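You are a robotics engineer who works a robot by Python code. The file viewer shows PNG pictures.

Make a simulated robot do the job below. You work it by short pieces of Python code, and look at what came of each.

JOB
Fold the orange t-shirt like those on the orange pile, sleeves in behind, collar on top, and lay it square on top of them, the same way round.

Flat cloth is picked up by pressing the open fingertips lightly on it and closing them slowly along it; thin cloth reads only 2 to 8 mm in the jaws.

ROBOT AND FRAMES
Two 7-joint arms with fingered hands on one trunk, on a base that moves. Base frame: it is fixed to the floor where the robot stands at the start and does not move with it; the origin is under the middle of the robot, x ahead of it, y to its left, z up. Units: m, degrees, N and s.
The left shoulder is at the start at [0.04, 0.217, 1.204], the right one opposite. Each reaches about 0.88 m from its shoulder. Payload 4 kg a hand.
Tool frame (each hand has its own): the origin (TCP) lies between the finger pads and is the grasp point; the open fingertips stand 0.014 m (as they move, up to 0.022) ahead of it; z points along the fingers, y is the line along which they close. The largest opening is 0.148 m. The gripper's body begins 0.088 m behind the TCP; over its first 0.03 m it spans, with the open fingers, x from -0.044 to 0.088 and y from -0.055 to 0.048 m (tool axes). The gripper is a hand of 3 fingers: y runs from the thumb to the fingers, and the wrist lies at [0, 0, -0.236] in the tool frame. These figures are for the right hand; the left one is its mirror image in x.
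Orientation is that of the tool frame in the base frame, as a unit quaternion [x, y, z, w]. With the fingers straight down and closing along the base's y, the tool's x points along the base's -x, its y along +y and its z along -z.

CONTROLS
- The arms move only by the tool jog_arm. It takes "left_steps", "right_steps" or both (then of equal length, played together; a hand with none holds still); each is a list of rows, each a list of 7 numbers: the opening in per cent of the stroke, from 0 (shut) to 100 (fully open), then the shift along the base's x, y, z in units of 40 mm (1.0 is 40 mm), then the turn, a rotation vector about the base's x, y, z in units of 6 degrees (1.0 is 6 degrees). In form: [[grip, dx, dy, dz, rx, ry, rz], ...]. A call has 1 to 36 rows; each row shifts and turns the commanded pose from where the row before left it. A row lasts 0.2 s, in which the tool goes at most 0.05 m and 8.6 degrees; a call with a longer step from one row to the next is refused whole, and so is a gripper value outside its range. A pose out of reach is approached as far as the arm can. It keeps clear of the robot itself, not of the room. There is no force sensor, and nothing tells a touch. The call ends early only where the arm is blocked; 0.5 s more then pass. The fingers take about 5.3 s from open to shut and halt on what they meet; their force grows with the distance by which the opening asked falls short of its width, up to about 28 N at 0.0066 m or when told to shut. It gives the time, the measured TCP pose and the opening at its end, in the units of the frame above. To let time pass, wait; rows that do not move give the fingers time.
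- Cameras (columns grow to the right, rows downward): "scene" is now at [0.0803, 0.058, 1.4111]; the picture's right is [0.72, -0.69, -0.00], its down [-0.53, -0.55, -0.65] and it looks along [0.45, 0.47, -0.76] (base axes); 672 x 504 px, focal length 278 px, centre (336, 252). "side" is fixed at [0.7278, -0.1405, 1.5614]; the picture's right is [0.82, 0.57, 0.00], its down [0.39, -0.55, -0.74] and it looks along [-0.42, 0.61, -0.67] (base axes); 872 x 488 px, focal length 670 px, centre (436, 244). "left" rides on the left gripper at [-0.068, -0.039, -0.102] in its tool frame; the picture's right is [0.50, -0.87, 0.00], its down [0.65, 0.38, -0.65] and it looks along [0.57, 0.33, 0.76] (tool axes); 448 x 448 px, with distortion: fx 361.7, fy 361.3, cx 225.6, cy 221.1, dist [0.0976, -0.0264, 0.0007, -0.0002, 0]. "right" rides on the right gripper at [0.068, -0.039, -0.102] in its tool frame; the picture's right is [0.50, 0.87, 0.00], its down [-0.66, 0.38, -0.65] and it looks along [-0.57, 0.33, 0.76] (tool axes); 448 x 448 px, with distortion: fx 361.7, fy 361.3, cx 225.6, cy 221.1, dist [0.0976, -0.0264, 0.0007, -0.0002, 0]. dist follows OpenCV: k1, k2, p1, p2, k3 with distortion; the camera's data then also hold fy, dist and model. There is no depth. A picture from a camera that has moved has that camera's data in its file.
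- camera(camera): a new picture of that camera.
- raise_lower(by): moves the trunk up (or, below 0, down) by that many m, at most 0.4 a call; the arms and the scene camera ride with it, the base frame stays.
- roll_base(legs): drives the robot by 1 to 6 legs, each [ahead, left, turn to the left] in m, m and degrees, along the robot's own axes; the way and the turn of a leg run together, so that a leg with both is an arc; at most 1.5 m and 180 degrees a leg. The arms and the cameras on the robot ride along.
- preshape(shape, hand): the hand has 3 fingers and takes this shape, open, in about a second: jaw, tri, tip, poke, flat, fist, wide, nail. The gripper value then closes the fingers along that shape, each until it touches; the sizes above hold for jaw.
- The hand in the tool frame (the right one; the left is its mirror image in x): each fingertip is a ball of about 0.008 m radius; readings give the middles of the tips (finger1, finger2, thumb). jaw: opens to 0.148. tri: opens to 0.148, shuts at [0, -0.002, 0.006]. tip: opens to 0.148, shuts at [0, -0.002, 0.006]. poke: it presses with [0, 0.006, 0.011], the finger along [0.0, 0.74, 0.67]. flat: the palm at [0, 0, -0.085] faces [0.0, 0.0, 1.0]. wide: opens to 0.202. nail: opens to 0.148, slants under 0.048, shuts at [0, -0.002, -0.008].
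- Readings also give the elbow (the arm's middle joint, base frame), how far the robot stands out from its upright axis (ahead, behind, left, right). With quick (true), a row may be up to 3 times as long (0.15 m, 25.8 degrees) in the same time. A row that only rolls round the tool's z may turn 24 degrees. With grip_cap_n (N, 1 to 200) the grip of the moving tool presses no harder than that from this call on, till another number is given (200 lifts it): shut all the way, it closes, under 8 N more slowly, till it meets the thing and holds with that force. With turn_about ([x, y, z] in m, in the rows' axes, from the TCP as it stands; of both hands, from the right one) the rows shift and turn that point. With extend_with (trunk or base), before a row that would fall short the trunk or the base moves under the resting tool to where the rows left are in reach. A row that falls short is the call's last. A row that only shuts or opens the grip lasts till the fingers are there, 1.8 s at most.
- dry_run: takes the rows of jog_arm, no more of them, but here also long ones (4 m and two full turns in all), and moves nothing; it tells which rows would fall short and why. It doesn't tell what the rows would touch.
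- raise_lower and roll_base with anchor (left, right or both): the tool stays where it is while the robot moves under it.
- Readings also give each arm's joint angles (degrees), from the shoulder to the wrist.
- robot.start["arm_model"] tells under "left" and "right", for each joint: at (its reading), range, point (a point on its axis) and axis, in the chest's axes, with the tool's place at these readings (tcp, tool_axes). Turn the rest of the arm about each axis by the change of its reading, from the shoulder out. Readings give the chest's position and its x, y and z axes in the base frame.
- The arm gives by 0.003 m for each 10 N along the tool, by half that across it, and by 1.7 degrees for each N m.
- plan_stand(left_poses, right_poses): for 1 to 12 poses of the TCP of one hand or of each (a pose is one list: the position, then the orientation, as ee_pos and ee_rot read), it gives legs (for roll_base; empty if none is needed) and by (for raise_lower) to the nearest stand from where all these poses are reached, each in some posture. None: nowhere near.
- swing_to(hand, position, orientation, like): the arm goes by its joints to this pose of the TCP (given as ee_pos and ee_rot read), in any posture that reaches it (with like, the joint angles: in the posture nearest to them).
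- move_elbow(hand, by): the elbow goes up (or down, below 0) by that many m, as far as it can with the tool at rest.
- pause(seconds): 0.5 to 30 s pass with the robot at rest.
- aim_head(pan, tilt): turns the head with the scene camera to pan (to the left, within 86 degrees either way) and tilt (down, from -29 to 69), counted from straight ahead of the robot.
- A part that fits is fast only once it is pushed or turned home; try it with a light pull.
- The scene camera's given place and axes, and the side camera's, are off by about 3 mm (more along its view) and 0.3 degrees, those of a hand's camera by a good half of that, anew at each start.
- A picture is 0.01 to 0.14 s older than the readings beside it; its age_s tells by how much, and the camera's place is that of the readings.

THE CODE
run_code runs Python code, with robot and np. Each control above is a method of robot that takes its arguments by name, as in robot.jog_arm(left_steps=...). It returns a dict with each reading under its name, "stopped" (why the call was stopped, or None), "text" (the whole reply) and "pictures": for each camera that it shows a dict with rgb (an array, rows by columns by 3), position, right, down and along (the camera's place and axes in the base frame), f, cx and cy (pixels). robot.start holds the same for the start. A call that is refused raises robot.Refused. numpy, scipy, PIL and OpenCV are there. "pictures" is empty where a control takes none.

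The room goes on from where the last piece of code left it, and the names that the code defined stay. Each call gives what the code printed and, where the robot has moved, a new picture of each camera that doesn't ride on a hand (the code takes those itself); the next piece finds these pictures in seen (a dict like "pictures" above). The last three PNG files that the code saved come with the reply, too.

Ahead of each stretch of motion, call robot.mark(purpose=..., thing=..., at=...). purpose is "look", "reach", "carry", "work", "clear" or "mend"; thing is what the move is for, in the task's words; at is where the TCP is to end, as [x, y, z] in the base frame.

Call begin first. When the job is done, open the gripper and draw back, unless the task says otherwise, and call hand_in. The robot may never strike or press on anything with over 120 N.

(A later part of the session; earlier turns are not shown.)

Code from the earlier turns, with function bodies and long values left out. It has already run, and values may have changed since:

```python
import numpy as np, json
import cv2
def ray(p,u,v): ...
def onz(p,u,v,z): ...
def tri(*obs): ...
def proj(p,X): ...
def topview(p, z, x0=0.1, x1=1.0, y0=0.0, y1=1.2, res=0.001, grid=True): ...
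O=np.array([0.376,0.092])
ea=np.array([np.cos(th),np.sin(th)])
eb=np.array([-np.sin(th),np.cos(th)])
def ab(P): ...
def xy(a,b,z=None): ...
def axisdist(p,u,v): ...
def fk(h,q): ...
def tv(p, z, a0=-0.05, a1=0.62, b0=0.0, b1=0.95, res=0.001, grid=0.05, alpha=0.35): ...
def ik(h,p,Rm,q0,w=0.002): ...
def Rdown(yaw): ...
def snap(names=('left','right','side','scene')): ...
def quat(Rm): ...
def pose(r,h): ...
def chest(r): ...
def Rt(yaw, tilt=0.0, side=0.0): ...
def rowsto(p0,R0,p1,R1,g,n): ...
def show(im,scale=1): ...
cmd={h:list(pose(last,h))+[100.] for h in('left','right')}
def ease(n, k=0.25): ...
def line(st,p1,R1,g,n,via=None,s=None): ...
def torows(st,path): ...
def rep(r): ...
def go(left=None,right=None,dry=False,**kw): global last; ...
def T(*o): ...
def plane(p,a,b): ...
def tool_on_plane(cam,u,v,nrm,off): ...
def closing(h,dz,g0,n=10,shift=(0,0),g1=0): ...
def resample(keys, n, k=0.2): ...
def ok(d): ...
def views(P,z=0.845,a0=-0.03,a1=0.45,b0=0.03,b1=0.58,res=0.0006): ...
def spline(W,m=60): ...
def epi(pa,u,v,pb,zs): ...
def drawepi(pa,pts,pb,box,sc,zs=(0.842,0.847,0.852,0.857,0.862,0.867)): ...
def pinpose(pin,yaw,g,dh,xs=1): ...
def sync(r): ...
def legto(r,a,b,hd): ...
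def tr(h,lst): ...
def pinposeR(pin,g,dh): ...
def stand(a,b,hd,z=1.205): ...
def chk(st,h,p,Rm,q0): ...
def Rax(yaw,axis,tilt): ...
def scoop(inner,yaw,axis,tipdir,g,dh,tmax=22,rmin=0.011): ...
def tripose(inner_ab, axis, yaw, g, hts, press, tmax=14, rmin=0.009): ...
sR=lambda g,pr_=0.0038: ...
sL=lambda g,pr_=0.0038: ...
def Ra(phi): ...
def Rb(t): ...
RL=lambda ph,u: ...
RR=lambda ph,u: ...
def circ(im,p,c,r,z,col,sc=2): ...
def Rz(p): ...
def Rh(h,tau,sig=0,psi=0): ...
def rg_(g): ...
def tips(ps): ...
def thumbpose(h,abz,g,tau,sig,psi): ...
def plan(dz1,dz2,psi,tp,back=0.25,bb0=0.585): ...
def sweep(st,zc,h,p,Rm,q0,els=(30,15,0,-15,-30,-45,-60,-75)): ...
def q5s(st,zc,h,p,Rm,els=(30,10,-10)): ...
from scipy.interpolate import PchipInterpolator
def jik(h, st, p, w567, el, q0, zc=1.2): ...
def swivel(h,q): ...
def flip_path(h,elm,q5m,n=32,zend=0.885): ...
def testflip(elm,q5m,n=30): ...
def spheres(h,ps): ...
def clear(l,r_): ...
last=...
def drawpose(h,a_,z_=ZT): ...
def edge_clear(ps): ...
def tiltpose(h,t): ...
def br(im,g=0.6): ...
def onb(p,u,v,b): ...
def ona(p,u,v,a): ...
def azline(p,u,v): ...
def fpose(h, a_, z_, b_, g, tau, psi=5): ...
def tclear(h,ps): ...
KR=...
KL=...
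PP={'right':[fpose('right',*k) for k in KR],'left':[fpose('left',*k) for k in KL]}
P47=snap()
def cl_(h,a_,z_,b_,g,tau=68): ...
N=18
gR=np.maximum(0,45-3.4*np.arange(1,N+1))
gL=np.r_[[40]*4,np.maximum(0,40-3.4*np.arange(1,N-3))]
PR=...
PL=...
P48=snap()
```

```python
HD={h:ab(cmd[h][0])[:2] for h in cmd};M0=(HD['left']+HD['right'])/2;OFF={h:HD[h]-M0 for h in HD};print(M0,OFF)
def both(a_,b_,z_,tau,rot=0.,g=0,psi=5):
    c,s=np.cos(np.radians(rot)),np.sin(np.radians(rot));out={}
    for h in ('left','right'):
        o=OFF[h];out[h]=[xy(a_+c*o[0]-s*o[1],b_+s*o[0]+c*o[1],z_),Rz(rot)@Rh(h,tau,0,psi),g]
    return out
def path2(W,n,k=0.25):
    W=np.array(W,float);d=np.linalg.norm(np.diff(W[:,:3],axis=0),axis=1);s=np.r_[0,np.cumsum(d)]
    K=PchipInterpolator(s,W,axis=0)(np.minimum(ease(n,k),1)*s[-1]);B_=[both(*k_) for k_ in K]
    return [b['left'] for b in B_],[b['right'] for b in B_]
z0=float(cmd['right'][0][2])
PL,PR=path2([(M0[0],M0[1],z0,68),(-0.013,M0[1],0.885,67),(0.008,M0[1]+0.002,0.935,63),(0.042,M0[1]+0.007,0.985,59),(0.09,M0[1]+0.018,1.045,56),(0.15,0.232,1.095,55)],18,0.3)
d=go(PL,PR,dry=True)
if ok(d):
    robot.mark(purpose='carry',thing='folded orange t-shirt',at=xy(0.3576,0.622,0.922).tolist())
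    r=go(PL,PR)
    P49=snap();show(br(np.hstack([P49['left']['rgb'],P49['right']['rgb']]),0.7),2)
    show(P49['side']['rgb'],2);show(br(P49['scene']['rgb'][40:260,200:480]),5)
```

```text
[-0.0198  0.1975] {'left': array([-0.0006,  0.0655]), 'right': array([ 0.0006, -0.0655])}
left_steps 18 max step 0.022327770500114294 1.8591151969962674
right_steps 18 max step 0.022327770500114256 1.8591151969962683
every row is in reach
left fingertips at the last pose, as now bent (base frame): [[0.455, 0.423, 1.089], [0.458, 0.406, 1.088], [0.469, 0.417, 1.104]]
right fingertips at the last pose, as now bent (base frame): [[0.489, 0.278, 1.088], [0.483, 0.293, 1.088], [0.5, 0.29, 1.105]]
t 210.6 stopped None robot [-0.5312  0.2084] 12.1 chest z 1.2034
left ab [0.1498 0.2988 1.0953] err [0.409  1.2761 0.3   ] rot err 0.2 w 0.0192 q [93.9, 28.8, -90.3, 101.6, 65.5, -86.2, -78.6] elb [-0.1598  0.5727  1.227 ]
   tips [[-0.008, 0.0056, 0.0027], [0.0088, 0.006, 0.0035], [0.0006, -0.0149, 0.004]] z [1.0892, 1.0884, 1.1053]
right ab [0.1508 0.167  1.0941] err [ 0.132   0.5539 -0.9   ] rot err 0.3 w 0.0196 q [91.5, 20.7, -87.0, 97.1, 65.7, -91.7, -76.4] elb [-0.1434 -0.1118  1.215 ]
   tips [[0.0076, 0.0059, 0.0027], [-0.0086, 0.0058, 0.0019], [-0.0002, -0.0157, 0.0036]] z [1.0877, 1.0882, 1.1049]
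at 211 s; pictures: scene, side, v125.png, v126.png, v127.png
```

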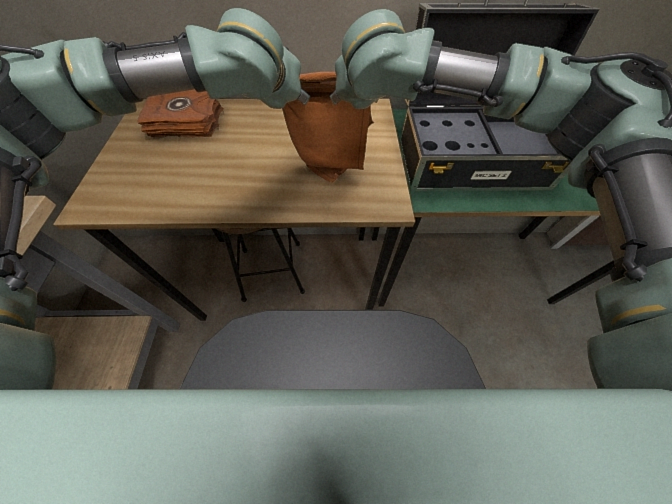

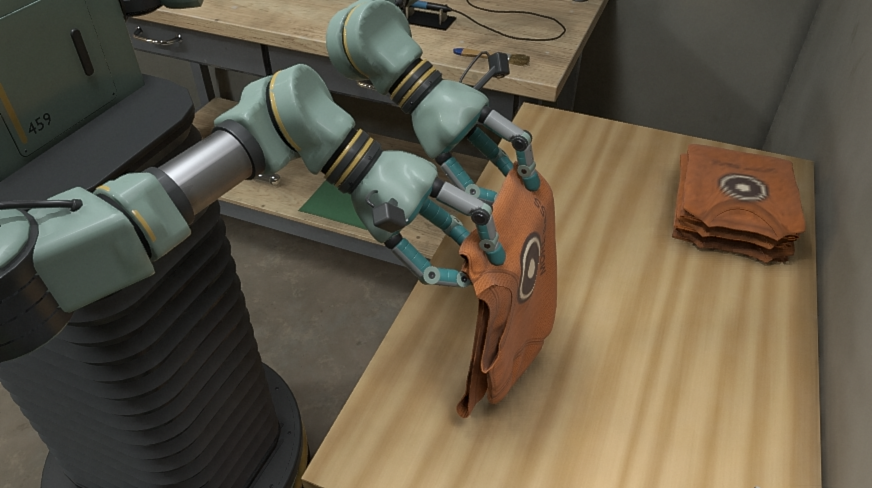

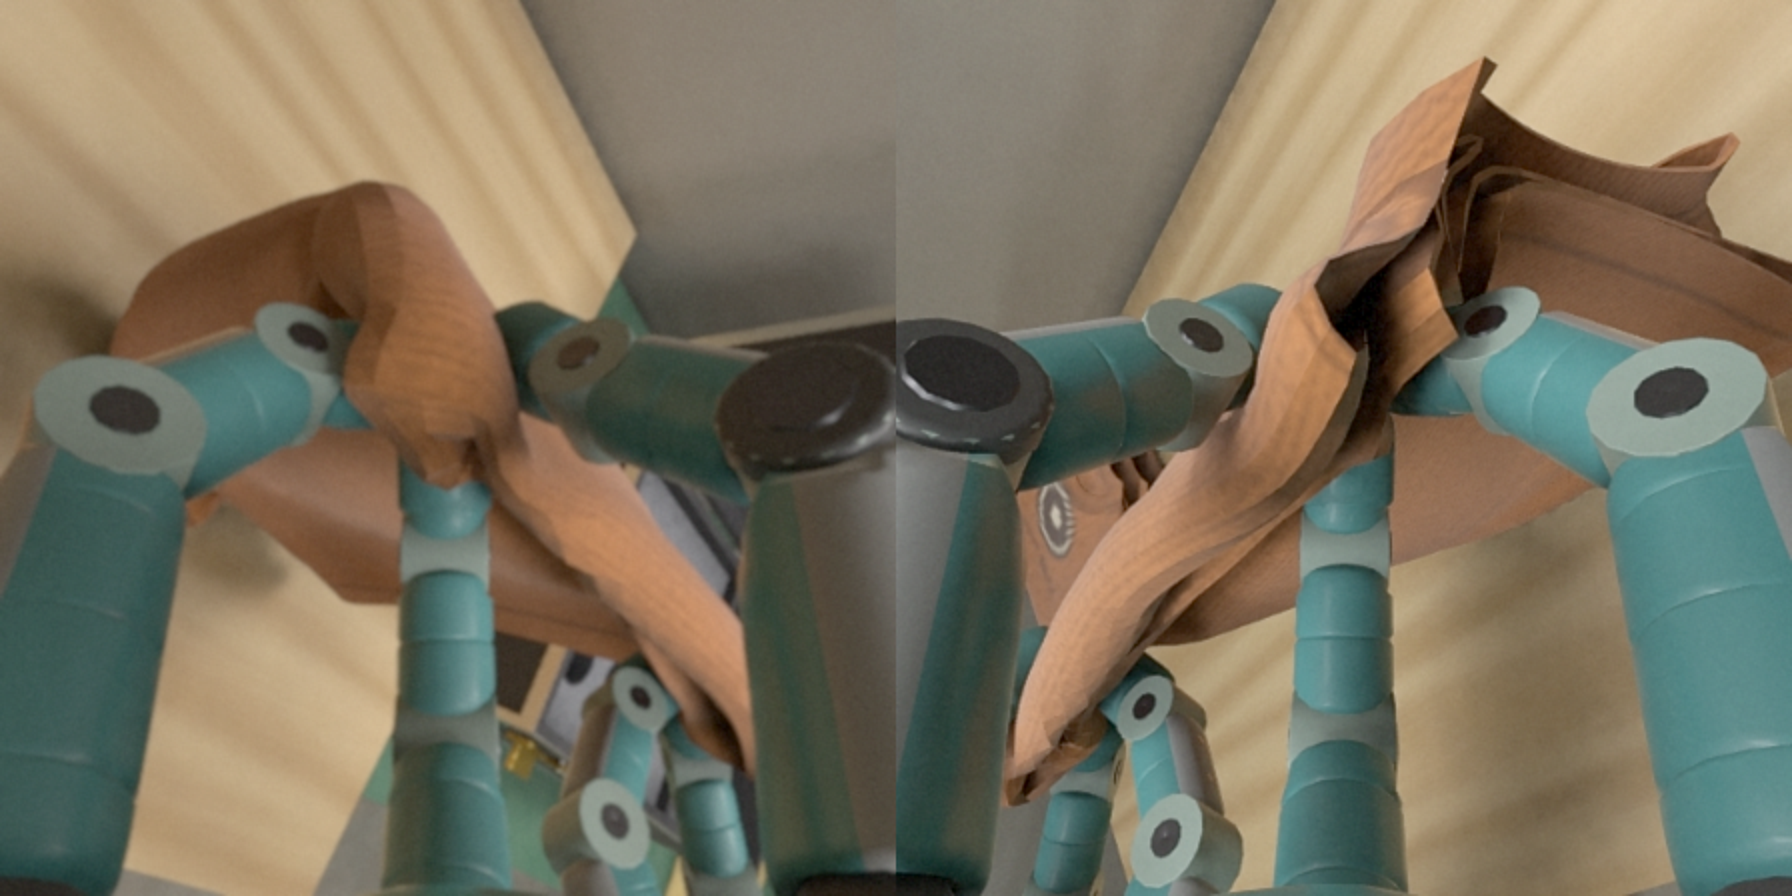

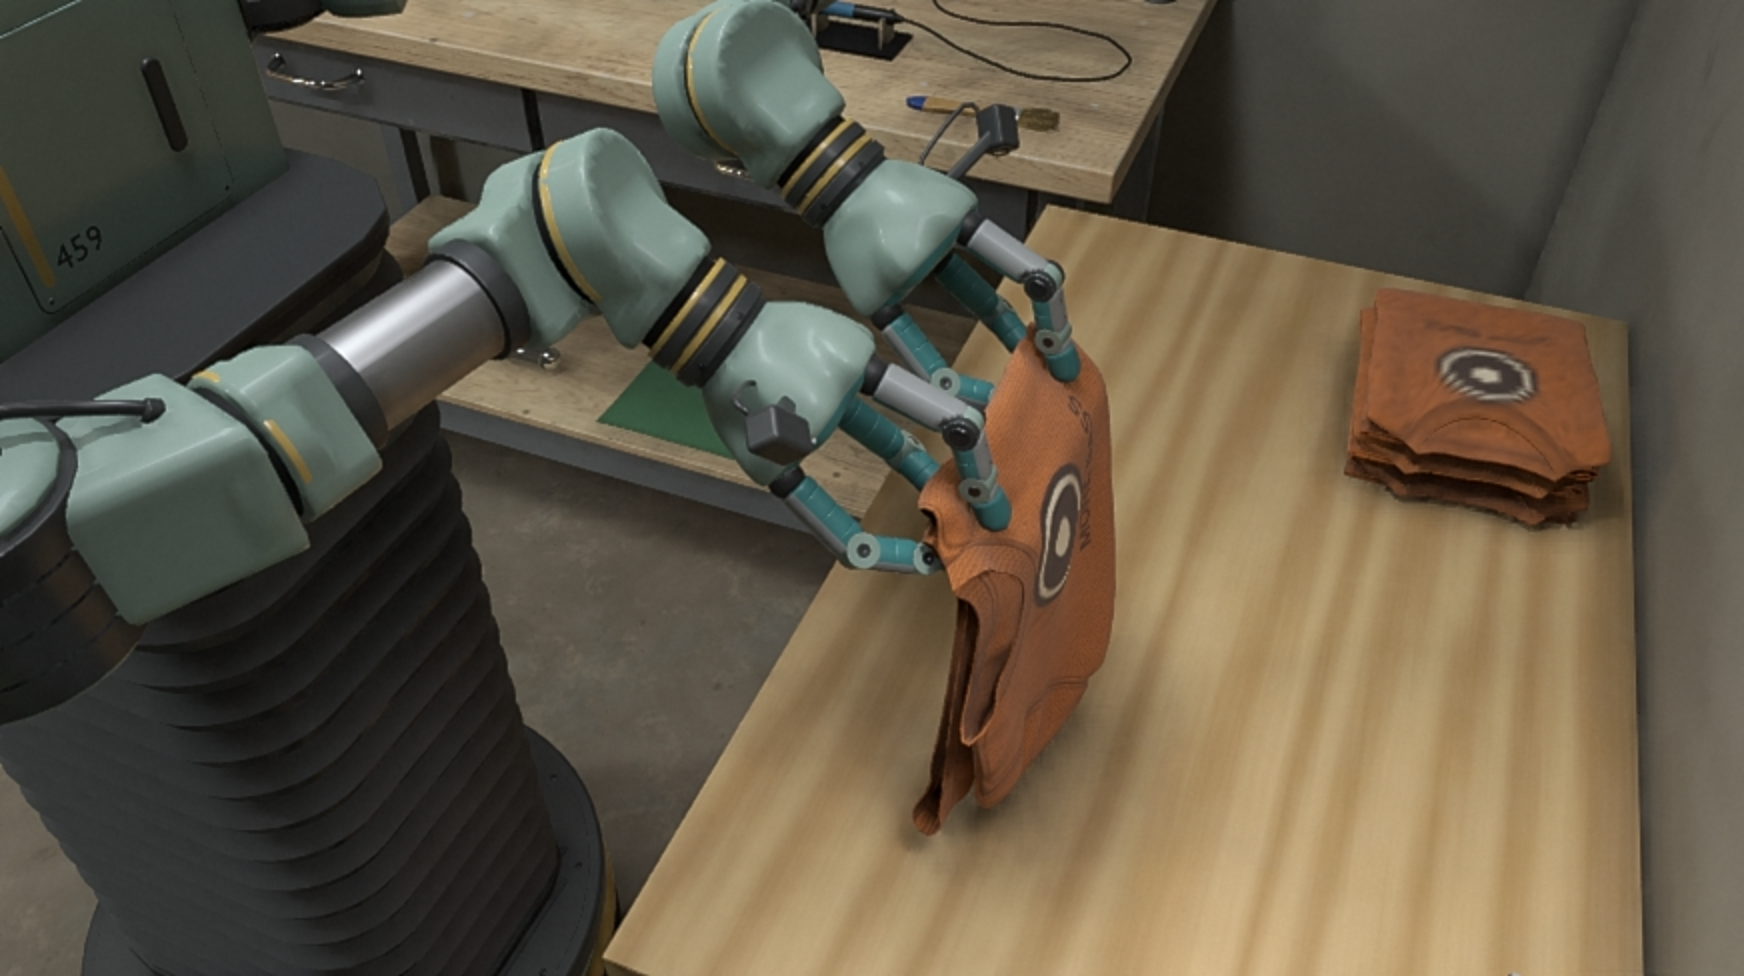

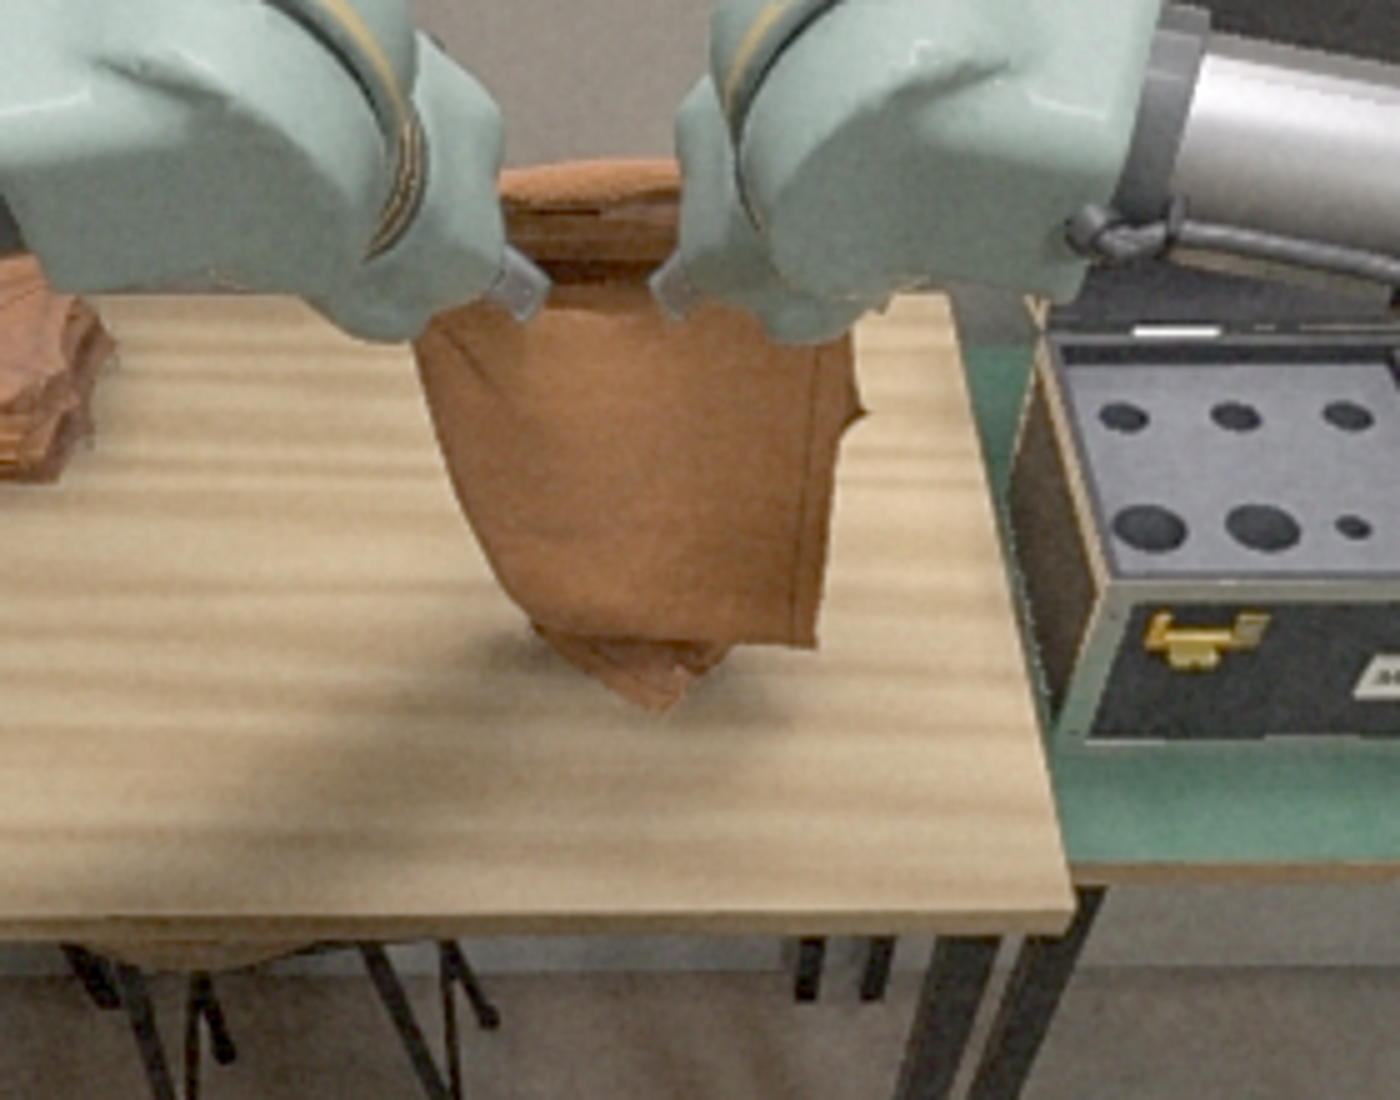

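```python
show(br(P49['side']['rgb'][150:440,430:600],0.7),6)
show(br(P49['scene']['rgb'][65:195,270:390],0.6),11)
print('hem corner',T((P49['side'],927/2,835/2),(P49['scene'],200+815/5,40+648/5)))
print('far neck pt',T((P49['side'],968/2,742/2),(P49['scene'],200+872/5,40+412/5)),T((P49['side'],968/2,742/2),(P49['right'],(1733-896)/2,135/2)))
print('sleeve tip on table',ab(onz(P49['scene'],200+660/5,40+712/5,0.84)),ab(onz(P49['side'],985/2,806/2,0.84)))
print('side cam',ab(P49['side']['position']),'scene cam',ab(P49['scene']['position']))
```

```text
hem corner (array([0.1513, 0.1288, 0.8716]), [0.0024, 0.0024])
far neck pt (array([0.1763, 0.1112, 0.9954]), [0.0013, 0.0013]) (array([0.1769, 0.1077, 0.9989]), [0.0006, 0.0006])
sleeve tip on table [0.1376 0.2156 0.84  ] [0.1702 0.18   0.84  ]
side cam [ 0.2937 -0.3026  1.5614] scene cam [-0.4381  0.2073  1.3997]
at 211 s; pictures: v128.png, v129.png
```

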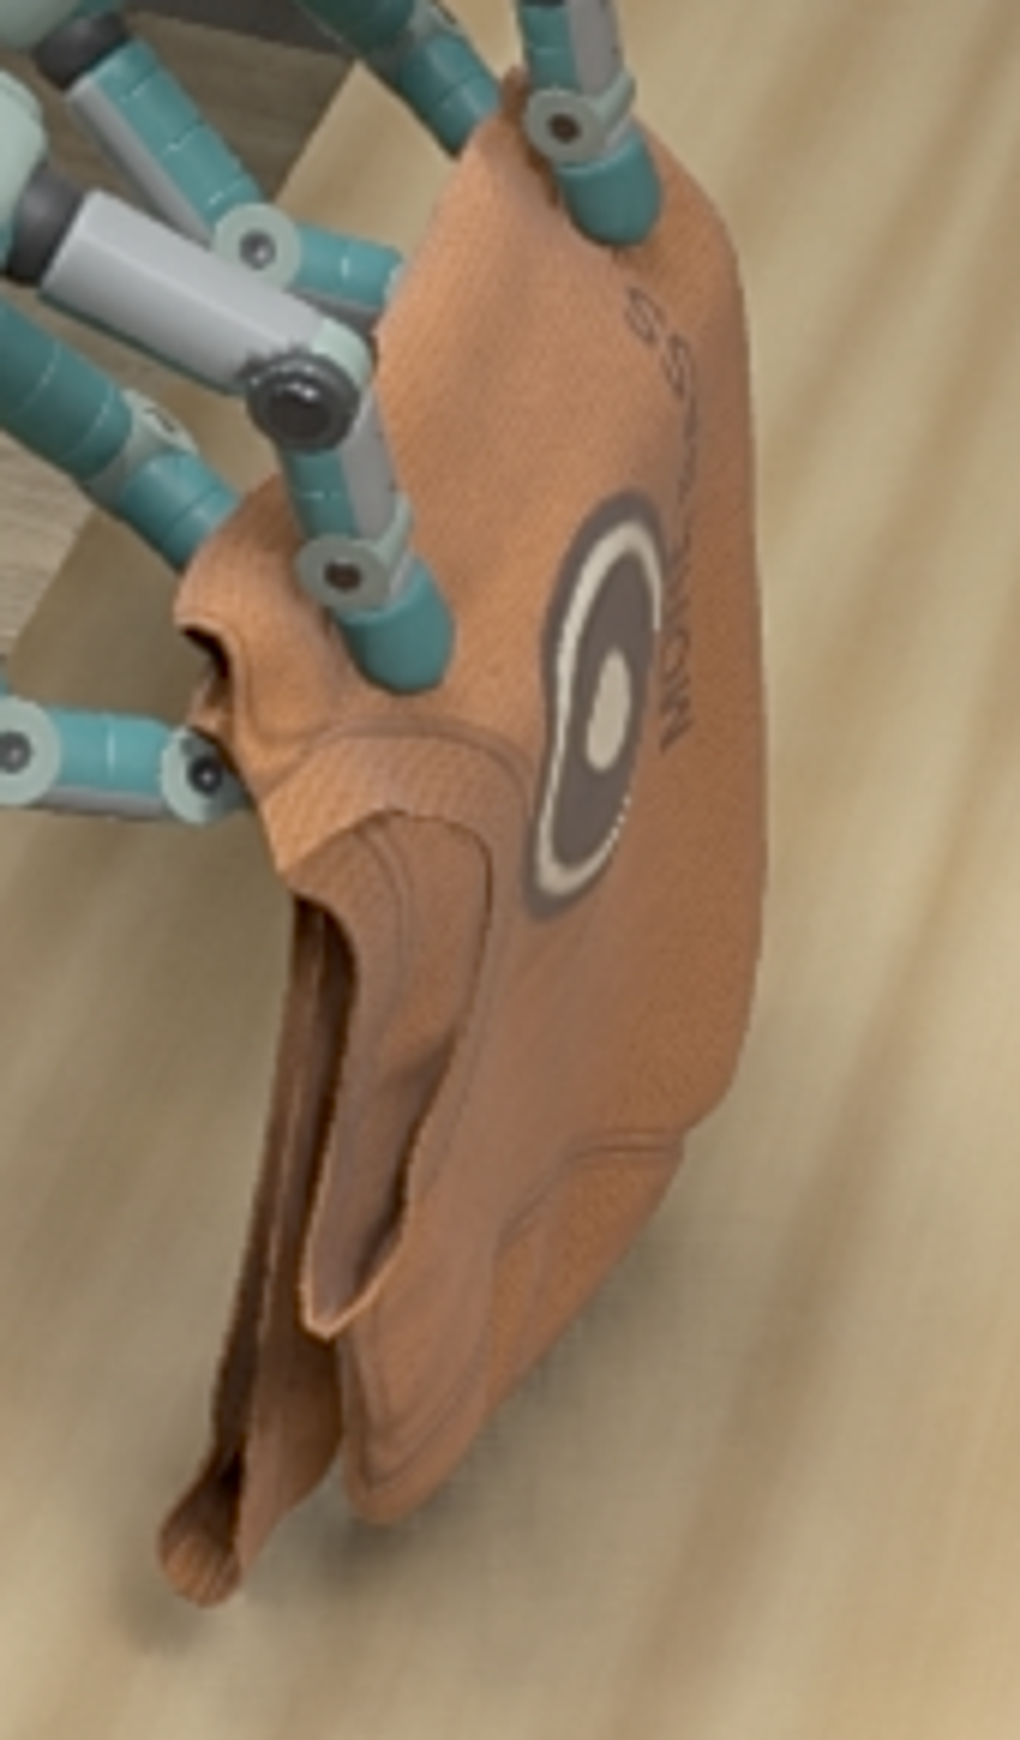

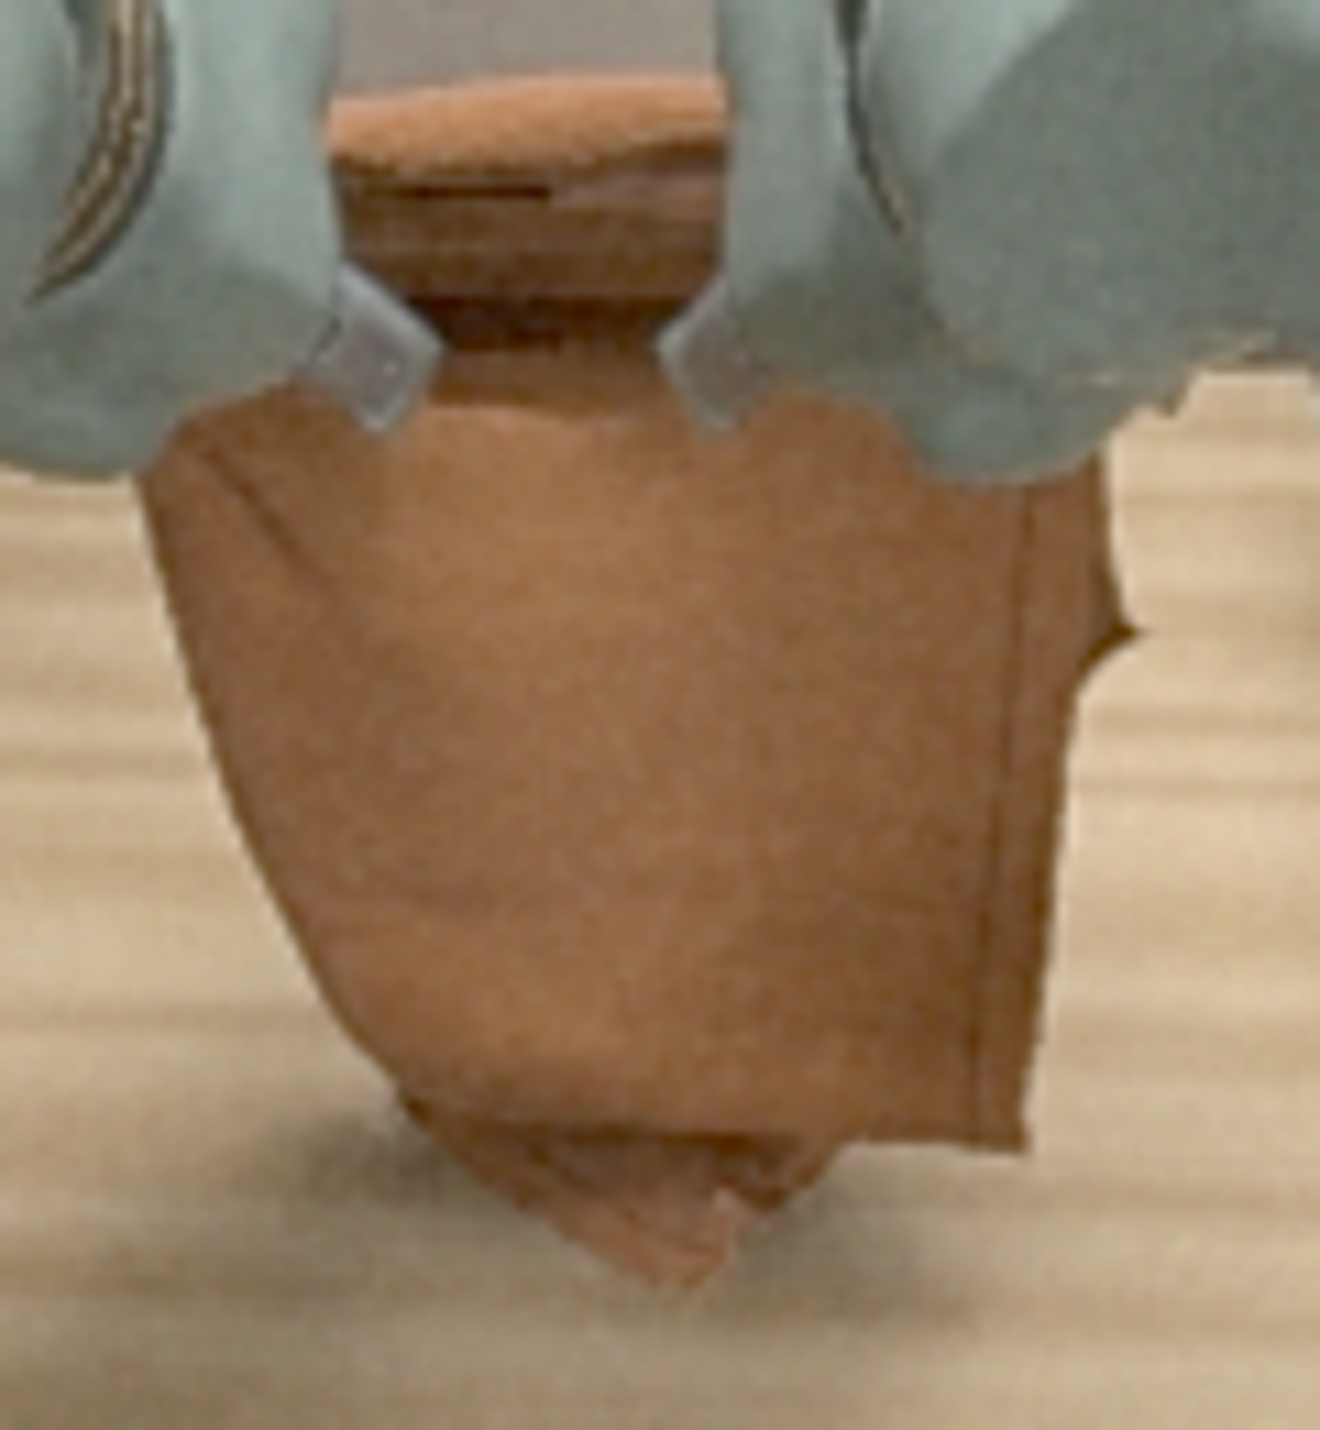

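```python
def vv(p,a,b0,b1,z0,z1,res=0.0005,grid=0.02,alpha=0.3):
    # view on the vertical plane a = const, seen from the robot: image right = -b, up = z
    Bs=np.arange(b1,b0,-res);Zs=np.arange(z1,z0,-res);B_,Z=np.meshgrid(Bs,Zs)
    P=np.stack([O[0]+a*ea[0]+B_*eb[0],O[1]+a*ea[1]+B_*eb[1],Z],-1).reshape(-1,3);uv=proj(p,P).astype(np.float32)
    im=np.ascontiguousarray(cv2.remap(br(p['rgb'],0.7),uv[:,0].reshape(Z.shape)-0.5,uv[:,1].reshape(Z.shape)-0.5,cv2.INTER_CUBIC));ov=im.copy()
    lb=np.arange(np.ceil(b0/grid)*grid,b1,grid);lz=np.arange(np.ceil(z0/grid)*grid,z1,grid)
    for x in lb: c=int((b1-x)/res);cv2.line(ov,(c,0),(c,im.shape[0]),(0,255,255),1)
    for y in lz: r_=int((z1-y)/res);cv2.line(ov,(0,r_),(im.shape[1],r_),(0,255,255),1)
    im=cv2.addWeighted(ov,alpha,im,1-alpha,0)
    for x in lb[::2]: cv2.putText(im,'%.2f'%x,(int((b1-x)/res)+2,12),0,0.4,(255,255,255),1)
    for y in lz: cv2.putText(im,'%.2f'%y,(2,int((z1-y)/res)-2),0,0.4,(255,255,255),1)
    return im
show(np.hstack([vv(P49['scene'],0.162,0.06,0.38,0.79,1.14,0.0004),vv(P49['side'],0.178,0.06,0.38,0.79,1.14,0.0004)]))
```

```text
at 211 s; pictures: v130.png
```

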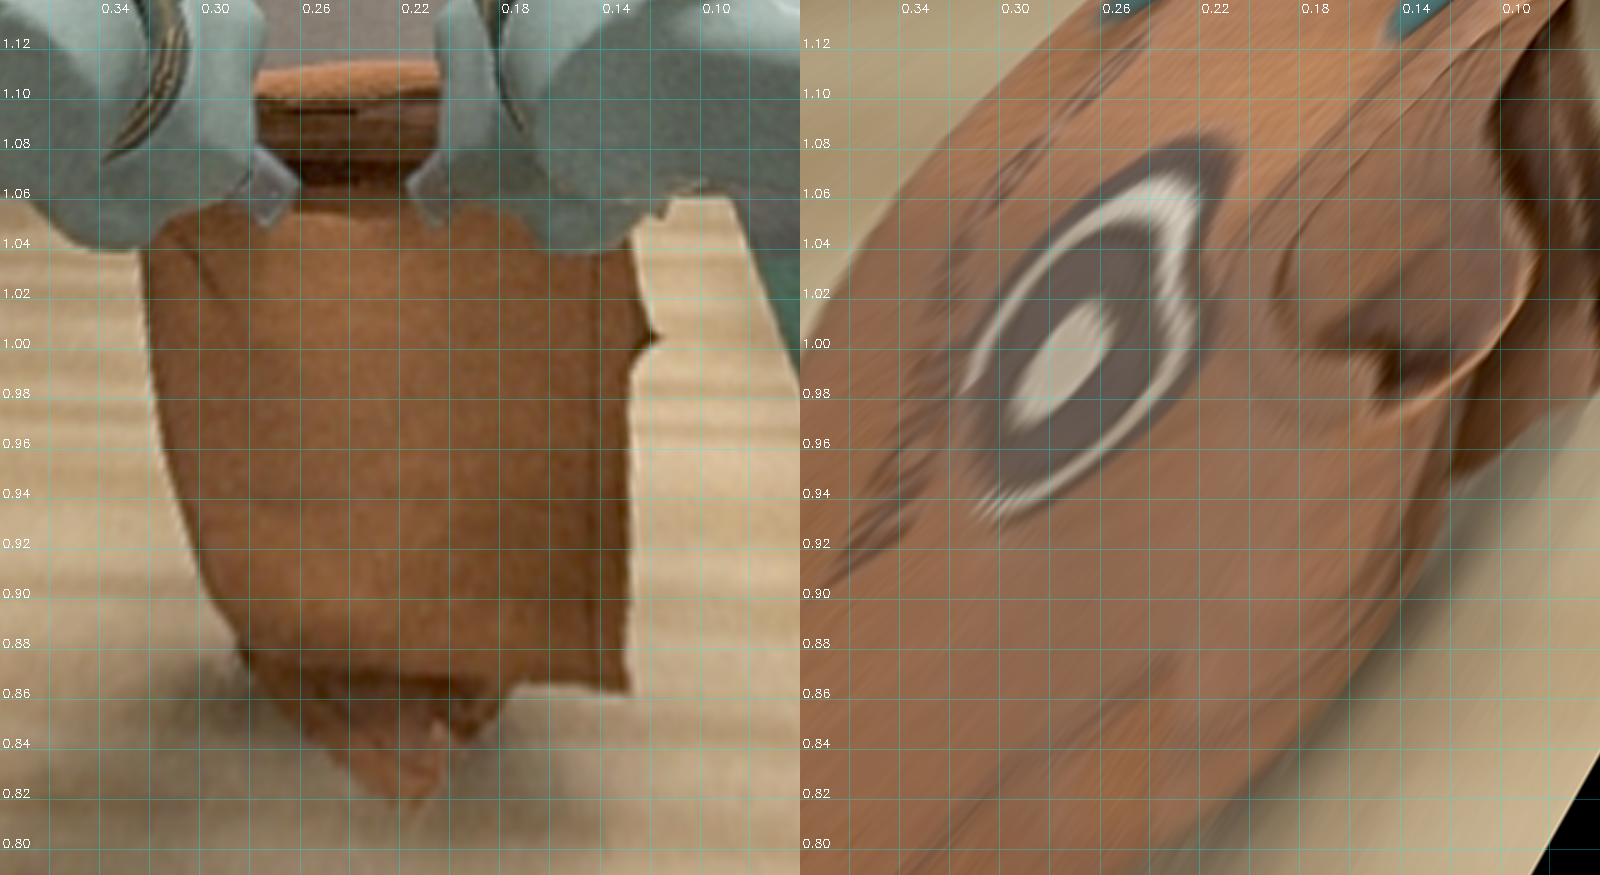

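```python
import time
def sim(W,cb=0.022,mu=0.8,T_=None,Sb=0.23,Ss=0.075,th=0.011,speed=0.08,pile=(0.328,0.503,0.900)):
    hseg=0.005;n=int(round((Sb+Ss)/hseg))+1;nb=int(round(Sb/hseg));s=np.arange(n)*hseg
    m=np.where(s<=Sb,1.0,0.3)*hseg;B=np.where(s<=Sb,1.0,0.3)*cb**3*9.81;rad=np.where(s<=Sb,th/2,th/4)
    W=np.array(W,float);d=np.r_[0,np.cumsum(np.linalg.norm(np.diff(W[:,:2],axis=0),axis=1))];f=PchipInterpolator(d,W,axis=0)
    dt=1.5e-4;t0=0.8;NT=int((d[-1]/speed+t0+0.5)/dt);K=f(np.clip((np.arange(NT)*dt-t0)*speed,0,d[-1]))
    an=np.radians(np.interp(s,[0,0.04],[K[0,2],0]));X=np.cumsum(np.stack([np.sin(an),-np.cos(an)],1)*hseg,0);X=X-X[0]+K[0,:2];V=np.zeros_like(X)
    EA=120*np.where(s<=Sb,1.0,0.3)[1:];kc=m*4e6*0.25;anch=X[:,0].copy();snaps=[];I,J=np.triu_indices(n,5);marks=set(((d/speed+t0)/dt).astype(int).tolist())
    for k in range(NT):
        a=np.radians(K[k,2]);X[0]=K[k,:2];X[1]=X[0]+hseg*np.array([np.sin(a),-np.cos(a)])
        E=X[1:]-X[:-1];L=np.hypot(E[:,0],E[:,1]);U=E/L[:,None];F=np.zeros_like(X);F[:,1]-=9.81*m
        fs=(EA*(L/hseg-1)+EA*0.004*((V[1:]-V[:-1])*U).sum(1)*3)[:,None]*U;F[:-1]+=fs;F[1:]-=fs
        tht=np.arctan2(U[:-1,0]*U[1:,1]-U[:-1,1]*U[1:,0],(U[:-1]*U[1:]).sum(1));M=B[1:-1]*tht/hseg;Nn=np.stack([-U[:,1],U[:,0]],1)/L[:,None]
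        F[:-2]-=M[:,None]*Nn[:-1];F[1:-1]+=M[:,None]*(Nn[:-1]+Nn[1:]);F[2:]-=M[:,None]*Nn[1:]
        da=np.maximum(np.maximum(pile[0]+0.005-X[:,0],X[:,0]-pile[1]+0.005),0);zs=np.maximum(pile[2]-da**2/0.012,0.837)
        pen=np.clip(zs+rad-X[:,1],0,0.002);N_=np.maximum(kc*pen-m*600*V[:,1]*(pen>0),0);F[:,1]+=N_
        ft=np.clip(-kc*(X[:,0]-anch)-m*600*V[:,0],-mu*N_,mu*N_);anch=X[:,0]+np.clip(anch-X[:,0],-mu*N_/kc,mu*N_/kc);F[:,0]+=ft
        if k%40==0: D=X[I]-X[J];sel=np.hypot(D[:,0],D[:,1])<0.014;Ii,Jj=I[sel],J[sel]
        if len(Ii):
            D=X[Ii]-X[Jj];r_=np.hypot(D[:,0],D[:,1]);p_=np.maximum(rad[Ii]+rad[Jj]-r_,0);u=D/r_[:,None];km=np.minimum(kc[Ii],kc[Jj])*0.1;fn=km*p_;tv_=np.stack([-u[:,1],u[:,0]],1);vt=((V[Ii]-V[Jj])*tv_).sum(1)
            ff=fn[:,None]*u-(0.55*fn*np.tanh(vt/0.01))[:,None]*tv_;np.add.at(F,Ii,ff);np.add.at(F,Jj,-ff)
        V+=dt*F/m[:,None];V*=1-8*dt;V[:2]=0;X+=dt*V
        if k in marks: snaps.append(X.copy())
    snaps.append(X.copy());return snaps,nb
def draw(snaps,nb,pile=(0.328,0.503,0.900)):
    im=np.full((640,560,3),255,np.uint8);px=lambda p:(int((p[0]-0.25)*1600),int((1.24-p[1])*1600))
    cv2.rectangle(im,px((pile[0],pile[2])),px((pile[1],0.837)),(230,200,160),-1);cv2.line(im,px((0.57,0.83)),px((0.57,1.24)),(0,0,0),2)
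    for i,X in enumerate(snaps):
        c=(int(255*i/len(snaps)),60,int(255-255*i/len(snaps)));cv2.polylines(im,[np.array([px(p) for p in X])],False,c,3 if i==len(snaps)-1 else 1);cv2.circle(im,px(X[nb]),4,c,-1)
    return im
t=time.time();ims=[]
for amax,zl in ((0.50,1.07),(0.52,1.06),(0.49,1.05)):
    W=[(0.345,1.215,55),(0.385,1.17,55),(0.43,1.125,55),(amax-0.015,zl+0.02,57),(amax,zl,60),(amax-0.015,zl-0.025,62),(0.44,1.005,64),(0.40,0.975,66),(0.365,0.948,68),(0.349,0.935,68)]
    sn,nb=sim(W);ims.append(draw(sn,nb));X=sn[-1];print(amax,zl,'far edge',X[:,0].max().round(4)+0.0055,'seam',X[nb].round(4),'tip',X[-1].round(4),'top',X[15:,1].max().round(4),time.time()-t)
show(np.hstack(ims))
```

```text
0.5 1.07 far edge 0.4889 seam [0.4047 0.9054] tip [0.3299 0.9026] top 0.9269 5.6210973262786865
0.52 1.06 far edge 0.489 seam [0.4048 0.9054] tip [0.3299 0.9026] top 0.9269 11.59510087966919
0.49 1.05 far edge 0.4891 seam [0.4055 0.9054] tip [0.3307 0.9026] top 0.9268 17.162158250808716
at 211 s; pictures: v131.png
```

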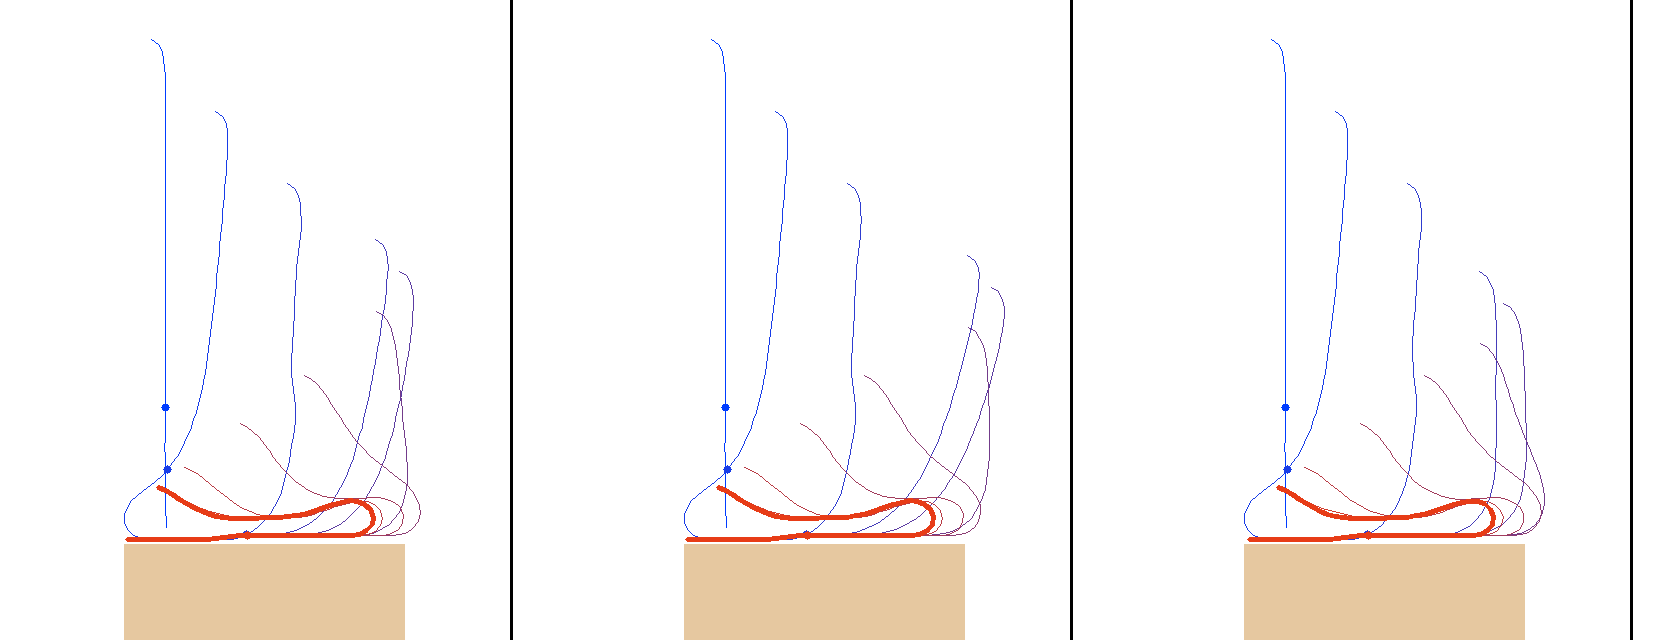

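```python
def Wpath(sh=0.0,amax=0.515):
    return [(0.30+sh,1.212,55),(0.35+sh,1.198,55),(0.395+sh,1.178,55),(0.44+sh,1.148,55),(0.485+sh*0.7,1.11,57),(amax,1.072,60),(amax-0.012,1.042,62),(0.455,1.008,64),(0.405,0.977,66),(0.368,0.950,68),(0.349,0.937,68)]
ims=[]
for sh,amax,cb,mu,Ss in ((0,0.515,0.022,0.8,0.075),(0.015,0.522,0.022,0.8,0.075),(0.015,0.522,0.03,0.8,0.075),(0.015,0.522,0.022,0.45,0.075),(0.015,0.522,0.022,1.2,0.06),(0.015,0.522,0.018,0.8,0.09)):
    sn,nb=sim(Wpath(sh,amax),cb=cb,mu=mu,Ss=Ss,speed=0.09);ims.append(draw(sn,nb));X=sn[-1];print(sh,amax,cb,mu,Ss,'far edge %.4f'%(X[:,0].max()+0.0055),'seam',X[nb].round(4),'tip',X[-1].round(4),'top',X[15:,1].max().round(4),'max a %.3f'%max(s[:,0].max() for s in sn))
show(np.vstack([np.hstack(ims[:3]),np.hstack(ims[3:])]))
```

```text
0 0.515 0.022 0.8 0.075 far edge 0.4949 seam [0.4201 0.9054] tip [0.3452 0.9027] top 0.9273 max a 0.526
0.015 0.522 0.022 0.8 0.075 far edge 0.5008 seam [0.4336 0.9054] tip [0.3587 0.9027] top 0.9272 max a 0.534
0.015 0.522 0.03 0.8 0.075 far edge 0.4992 seam [0.4347 0.9054] tip [0.3598 0.9027] top 0.9336 max a 0.538
0.015 0.522 0.022 0.45 0.075 far edge 0.5044 seam [0.4402 0.9054] tip [0.3653 0.9027] top 0.9276 max a 0.538
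0.015 0.522 0.022 1.2 0.06 far edge 0.5006 seam [0.4333 0.9054] tip [0.3735 0.9027] top 0.9272 max a 0.534
0.015 0.522 0.018 0.8 0.09 far edge 0.5003 seam [0.4298 0.9054] tip [0.3399 0.9027] top 0.9233 max a 0.529
at 211 s; pictures: v132.png
```

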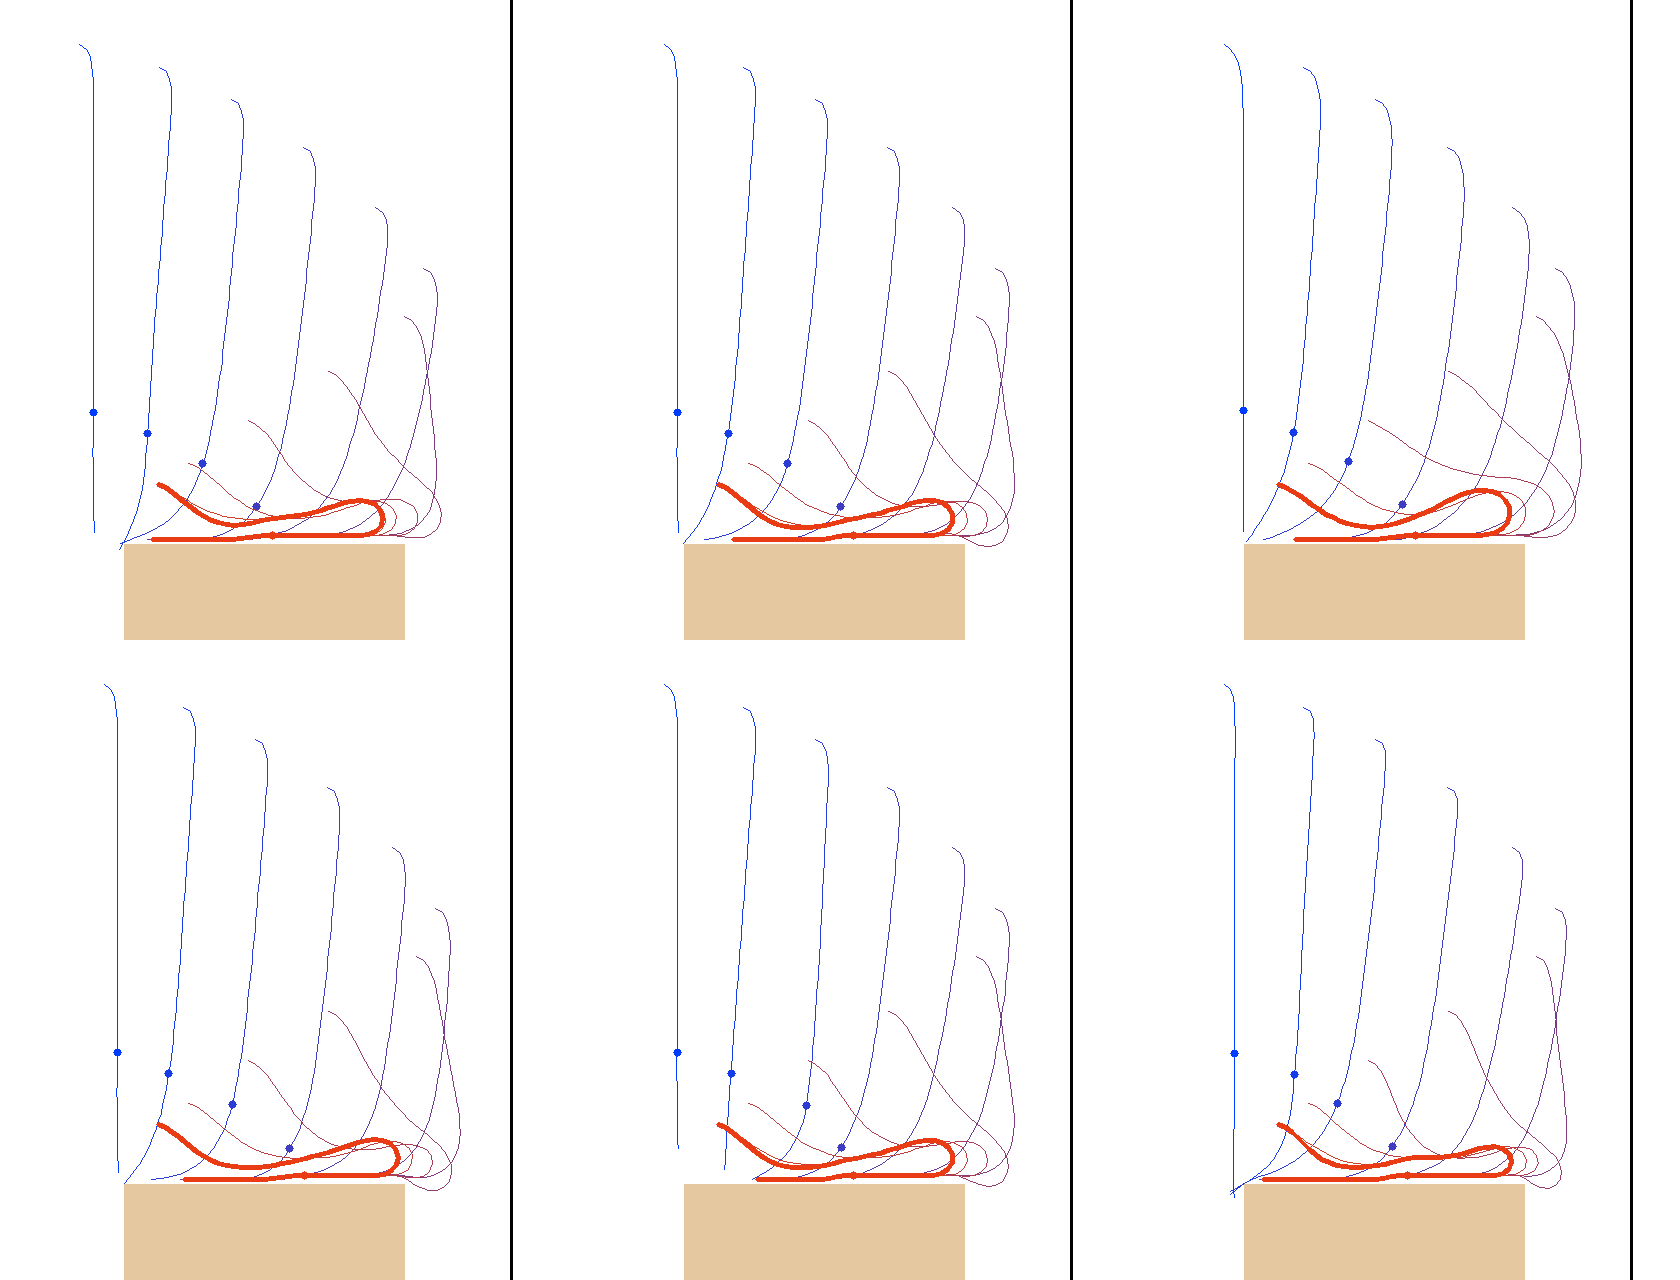

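```python
PL,PR=path2([(0.15,0.232,1.095,55),(0.142,0.230,1.15,55),(0.11,0.226,1.195,55),(0.04,0.218,1.222,55)],12,0.35)
d=go(PL,PR,dry=True)
if ok(d):
    robot.mark(purpose='carry',thing='folded orange t-shirt',at=xy(0.356,0.627,0.937).tolist())
    r=go(PL,PR)
    P50=snap(('side','scene'))
    show(np.hstack([vv(P50['scene'],0.055,0.04,0.36,0.86,1.26,0.0005),cv2.resize(br(P50['side']['rgb'][88:488,330:650],0.7),None,fx=2,fy=2,interpolation=cv2.INTER_CUBIC)]))
```

```text
left_steps 12 max step 0.022090529065053283 7.637725988884879e-15
right_steps 12 max step 0.02209052906505333 6.845098206737093e-15
every row is in reach
left fingertips at the last pose, as now bent (base frame): [[0.351, 0.385, 1.216], [0.354, 0.369, 1.216], [0.365, 0.379, 1.231]]
right fingertips at the last pose, as now bent (base frame): [[0.384, 0.241, 1.215], [0.379, 0.256, 1.215], [0.394, 0.252, 1.232]]
t 214.3 stopped None robot [-0.5312  0.2084] 12.1 chest z 1.2034
left ab [0.0401 0.2842 1.2216] err [ 0.7181  0.6903 -0.4   ] rot err 0.3 w 0.0192 q [114.3, 29.8, -89.6, 118.4, 91.6, -103.4, -61.9] elb [-0.1902  0.5783  1.341 ]
   tips [[-0.008, 0.0056, 0.0027], [0.0088, 0.006, 0.0035], [0.0006, -0.0149, 0.004]] z [1.2154, 1.2147, 1.2316]
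right ab [0.0408 0.1521 1.2208] err [ 0.1599 -0.3796 -1.2   ] rot err 0.3 w 0.0196 q [111.2, 25.7, -85.9, 116.2, 92.5, -108.6, -59.9] elb [-0.1775 -0.1412  1.33  ]
   tips [[0.0076, 0.0059, 0.0027], [-0.0086, 0.0058, 0.0019], [-0.0005, -0.0151, 0.0052]] z [1.2144, 1.2149, 1.2302]
at 214 s; pictures: scene, side, v133.png
```

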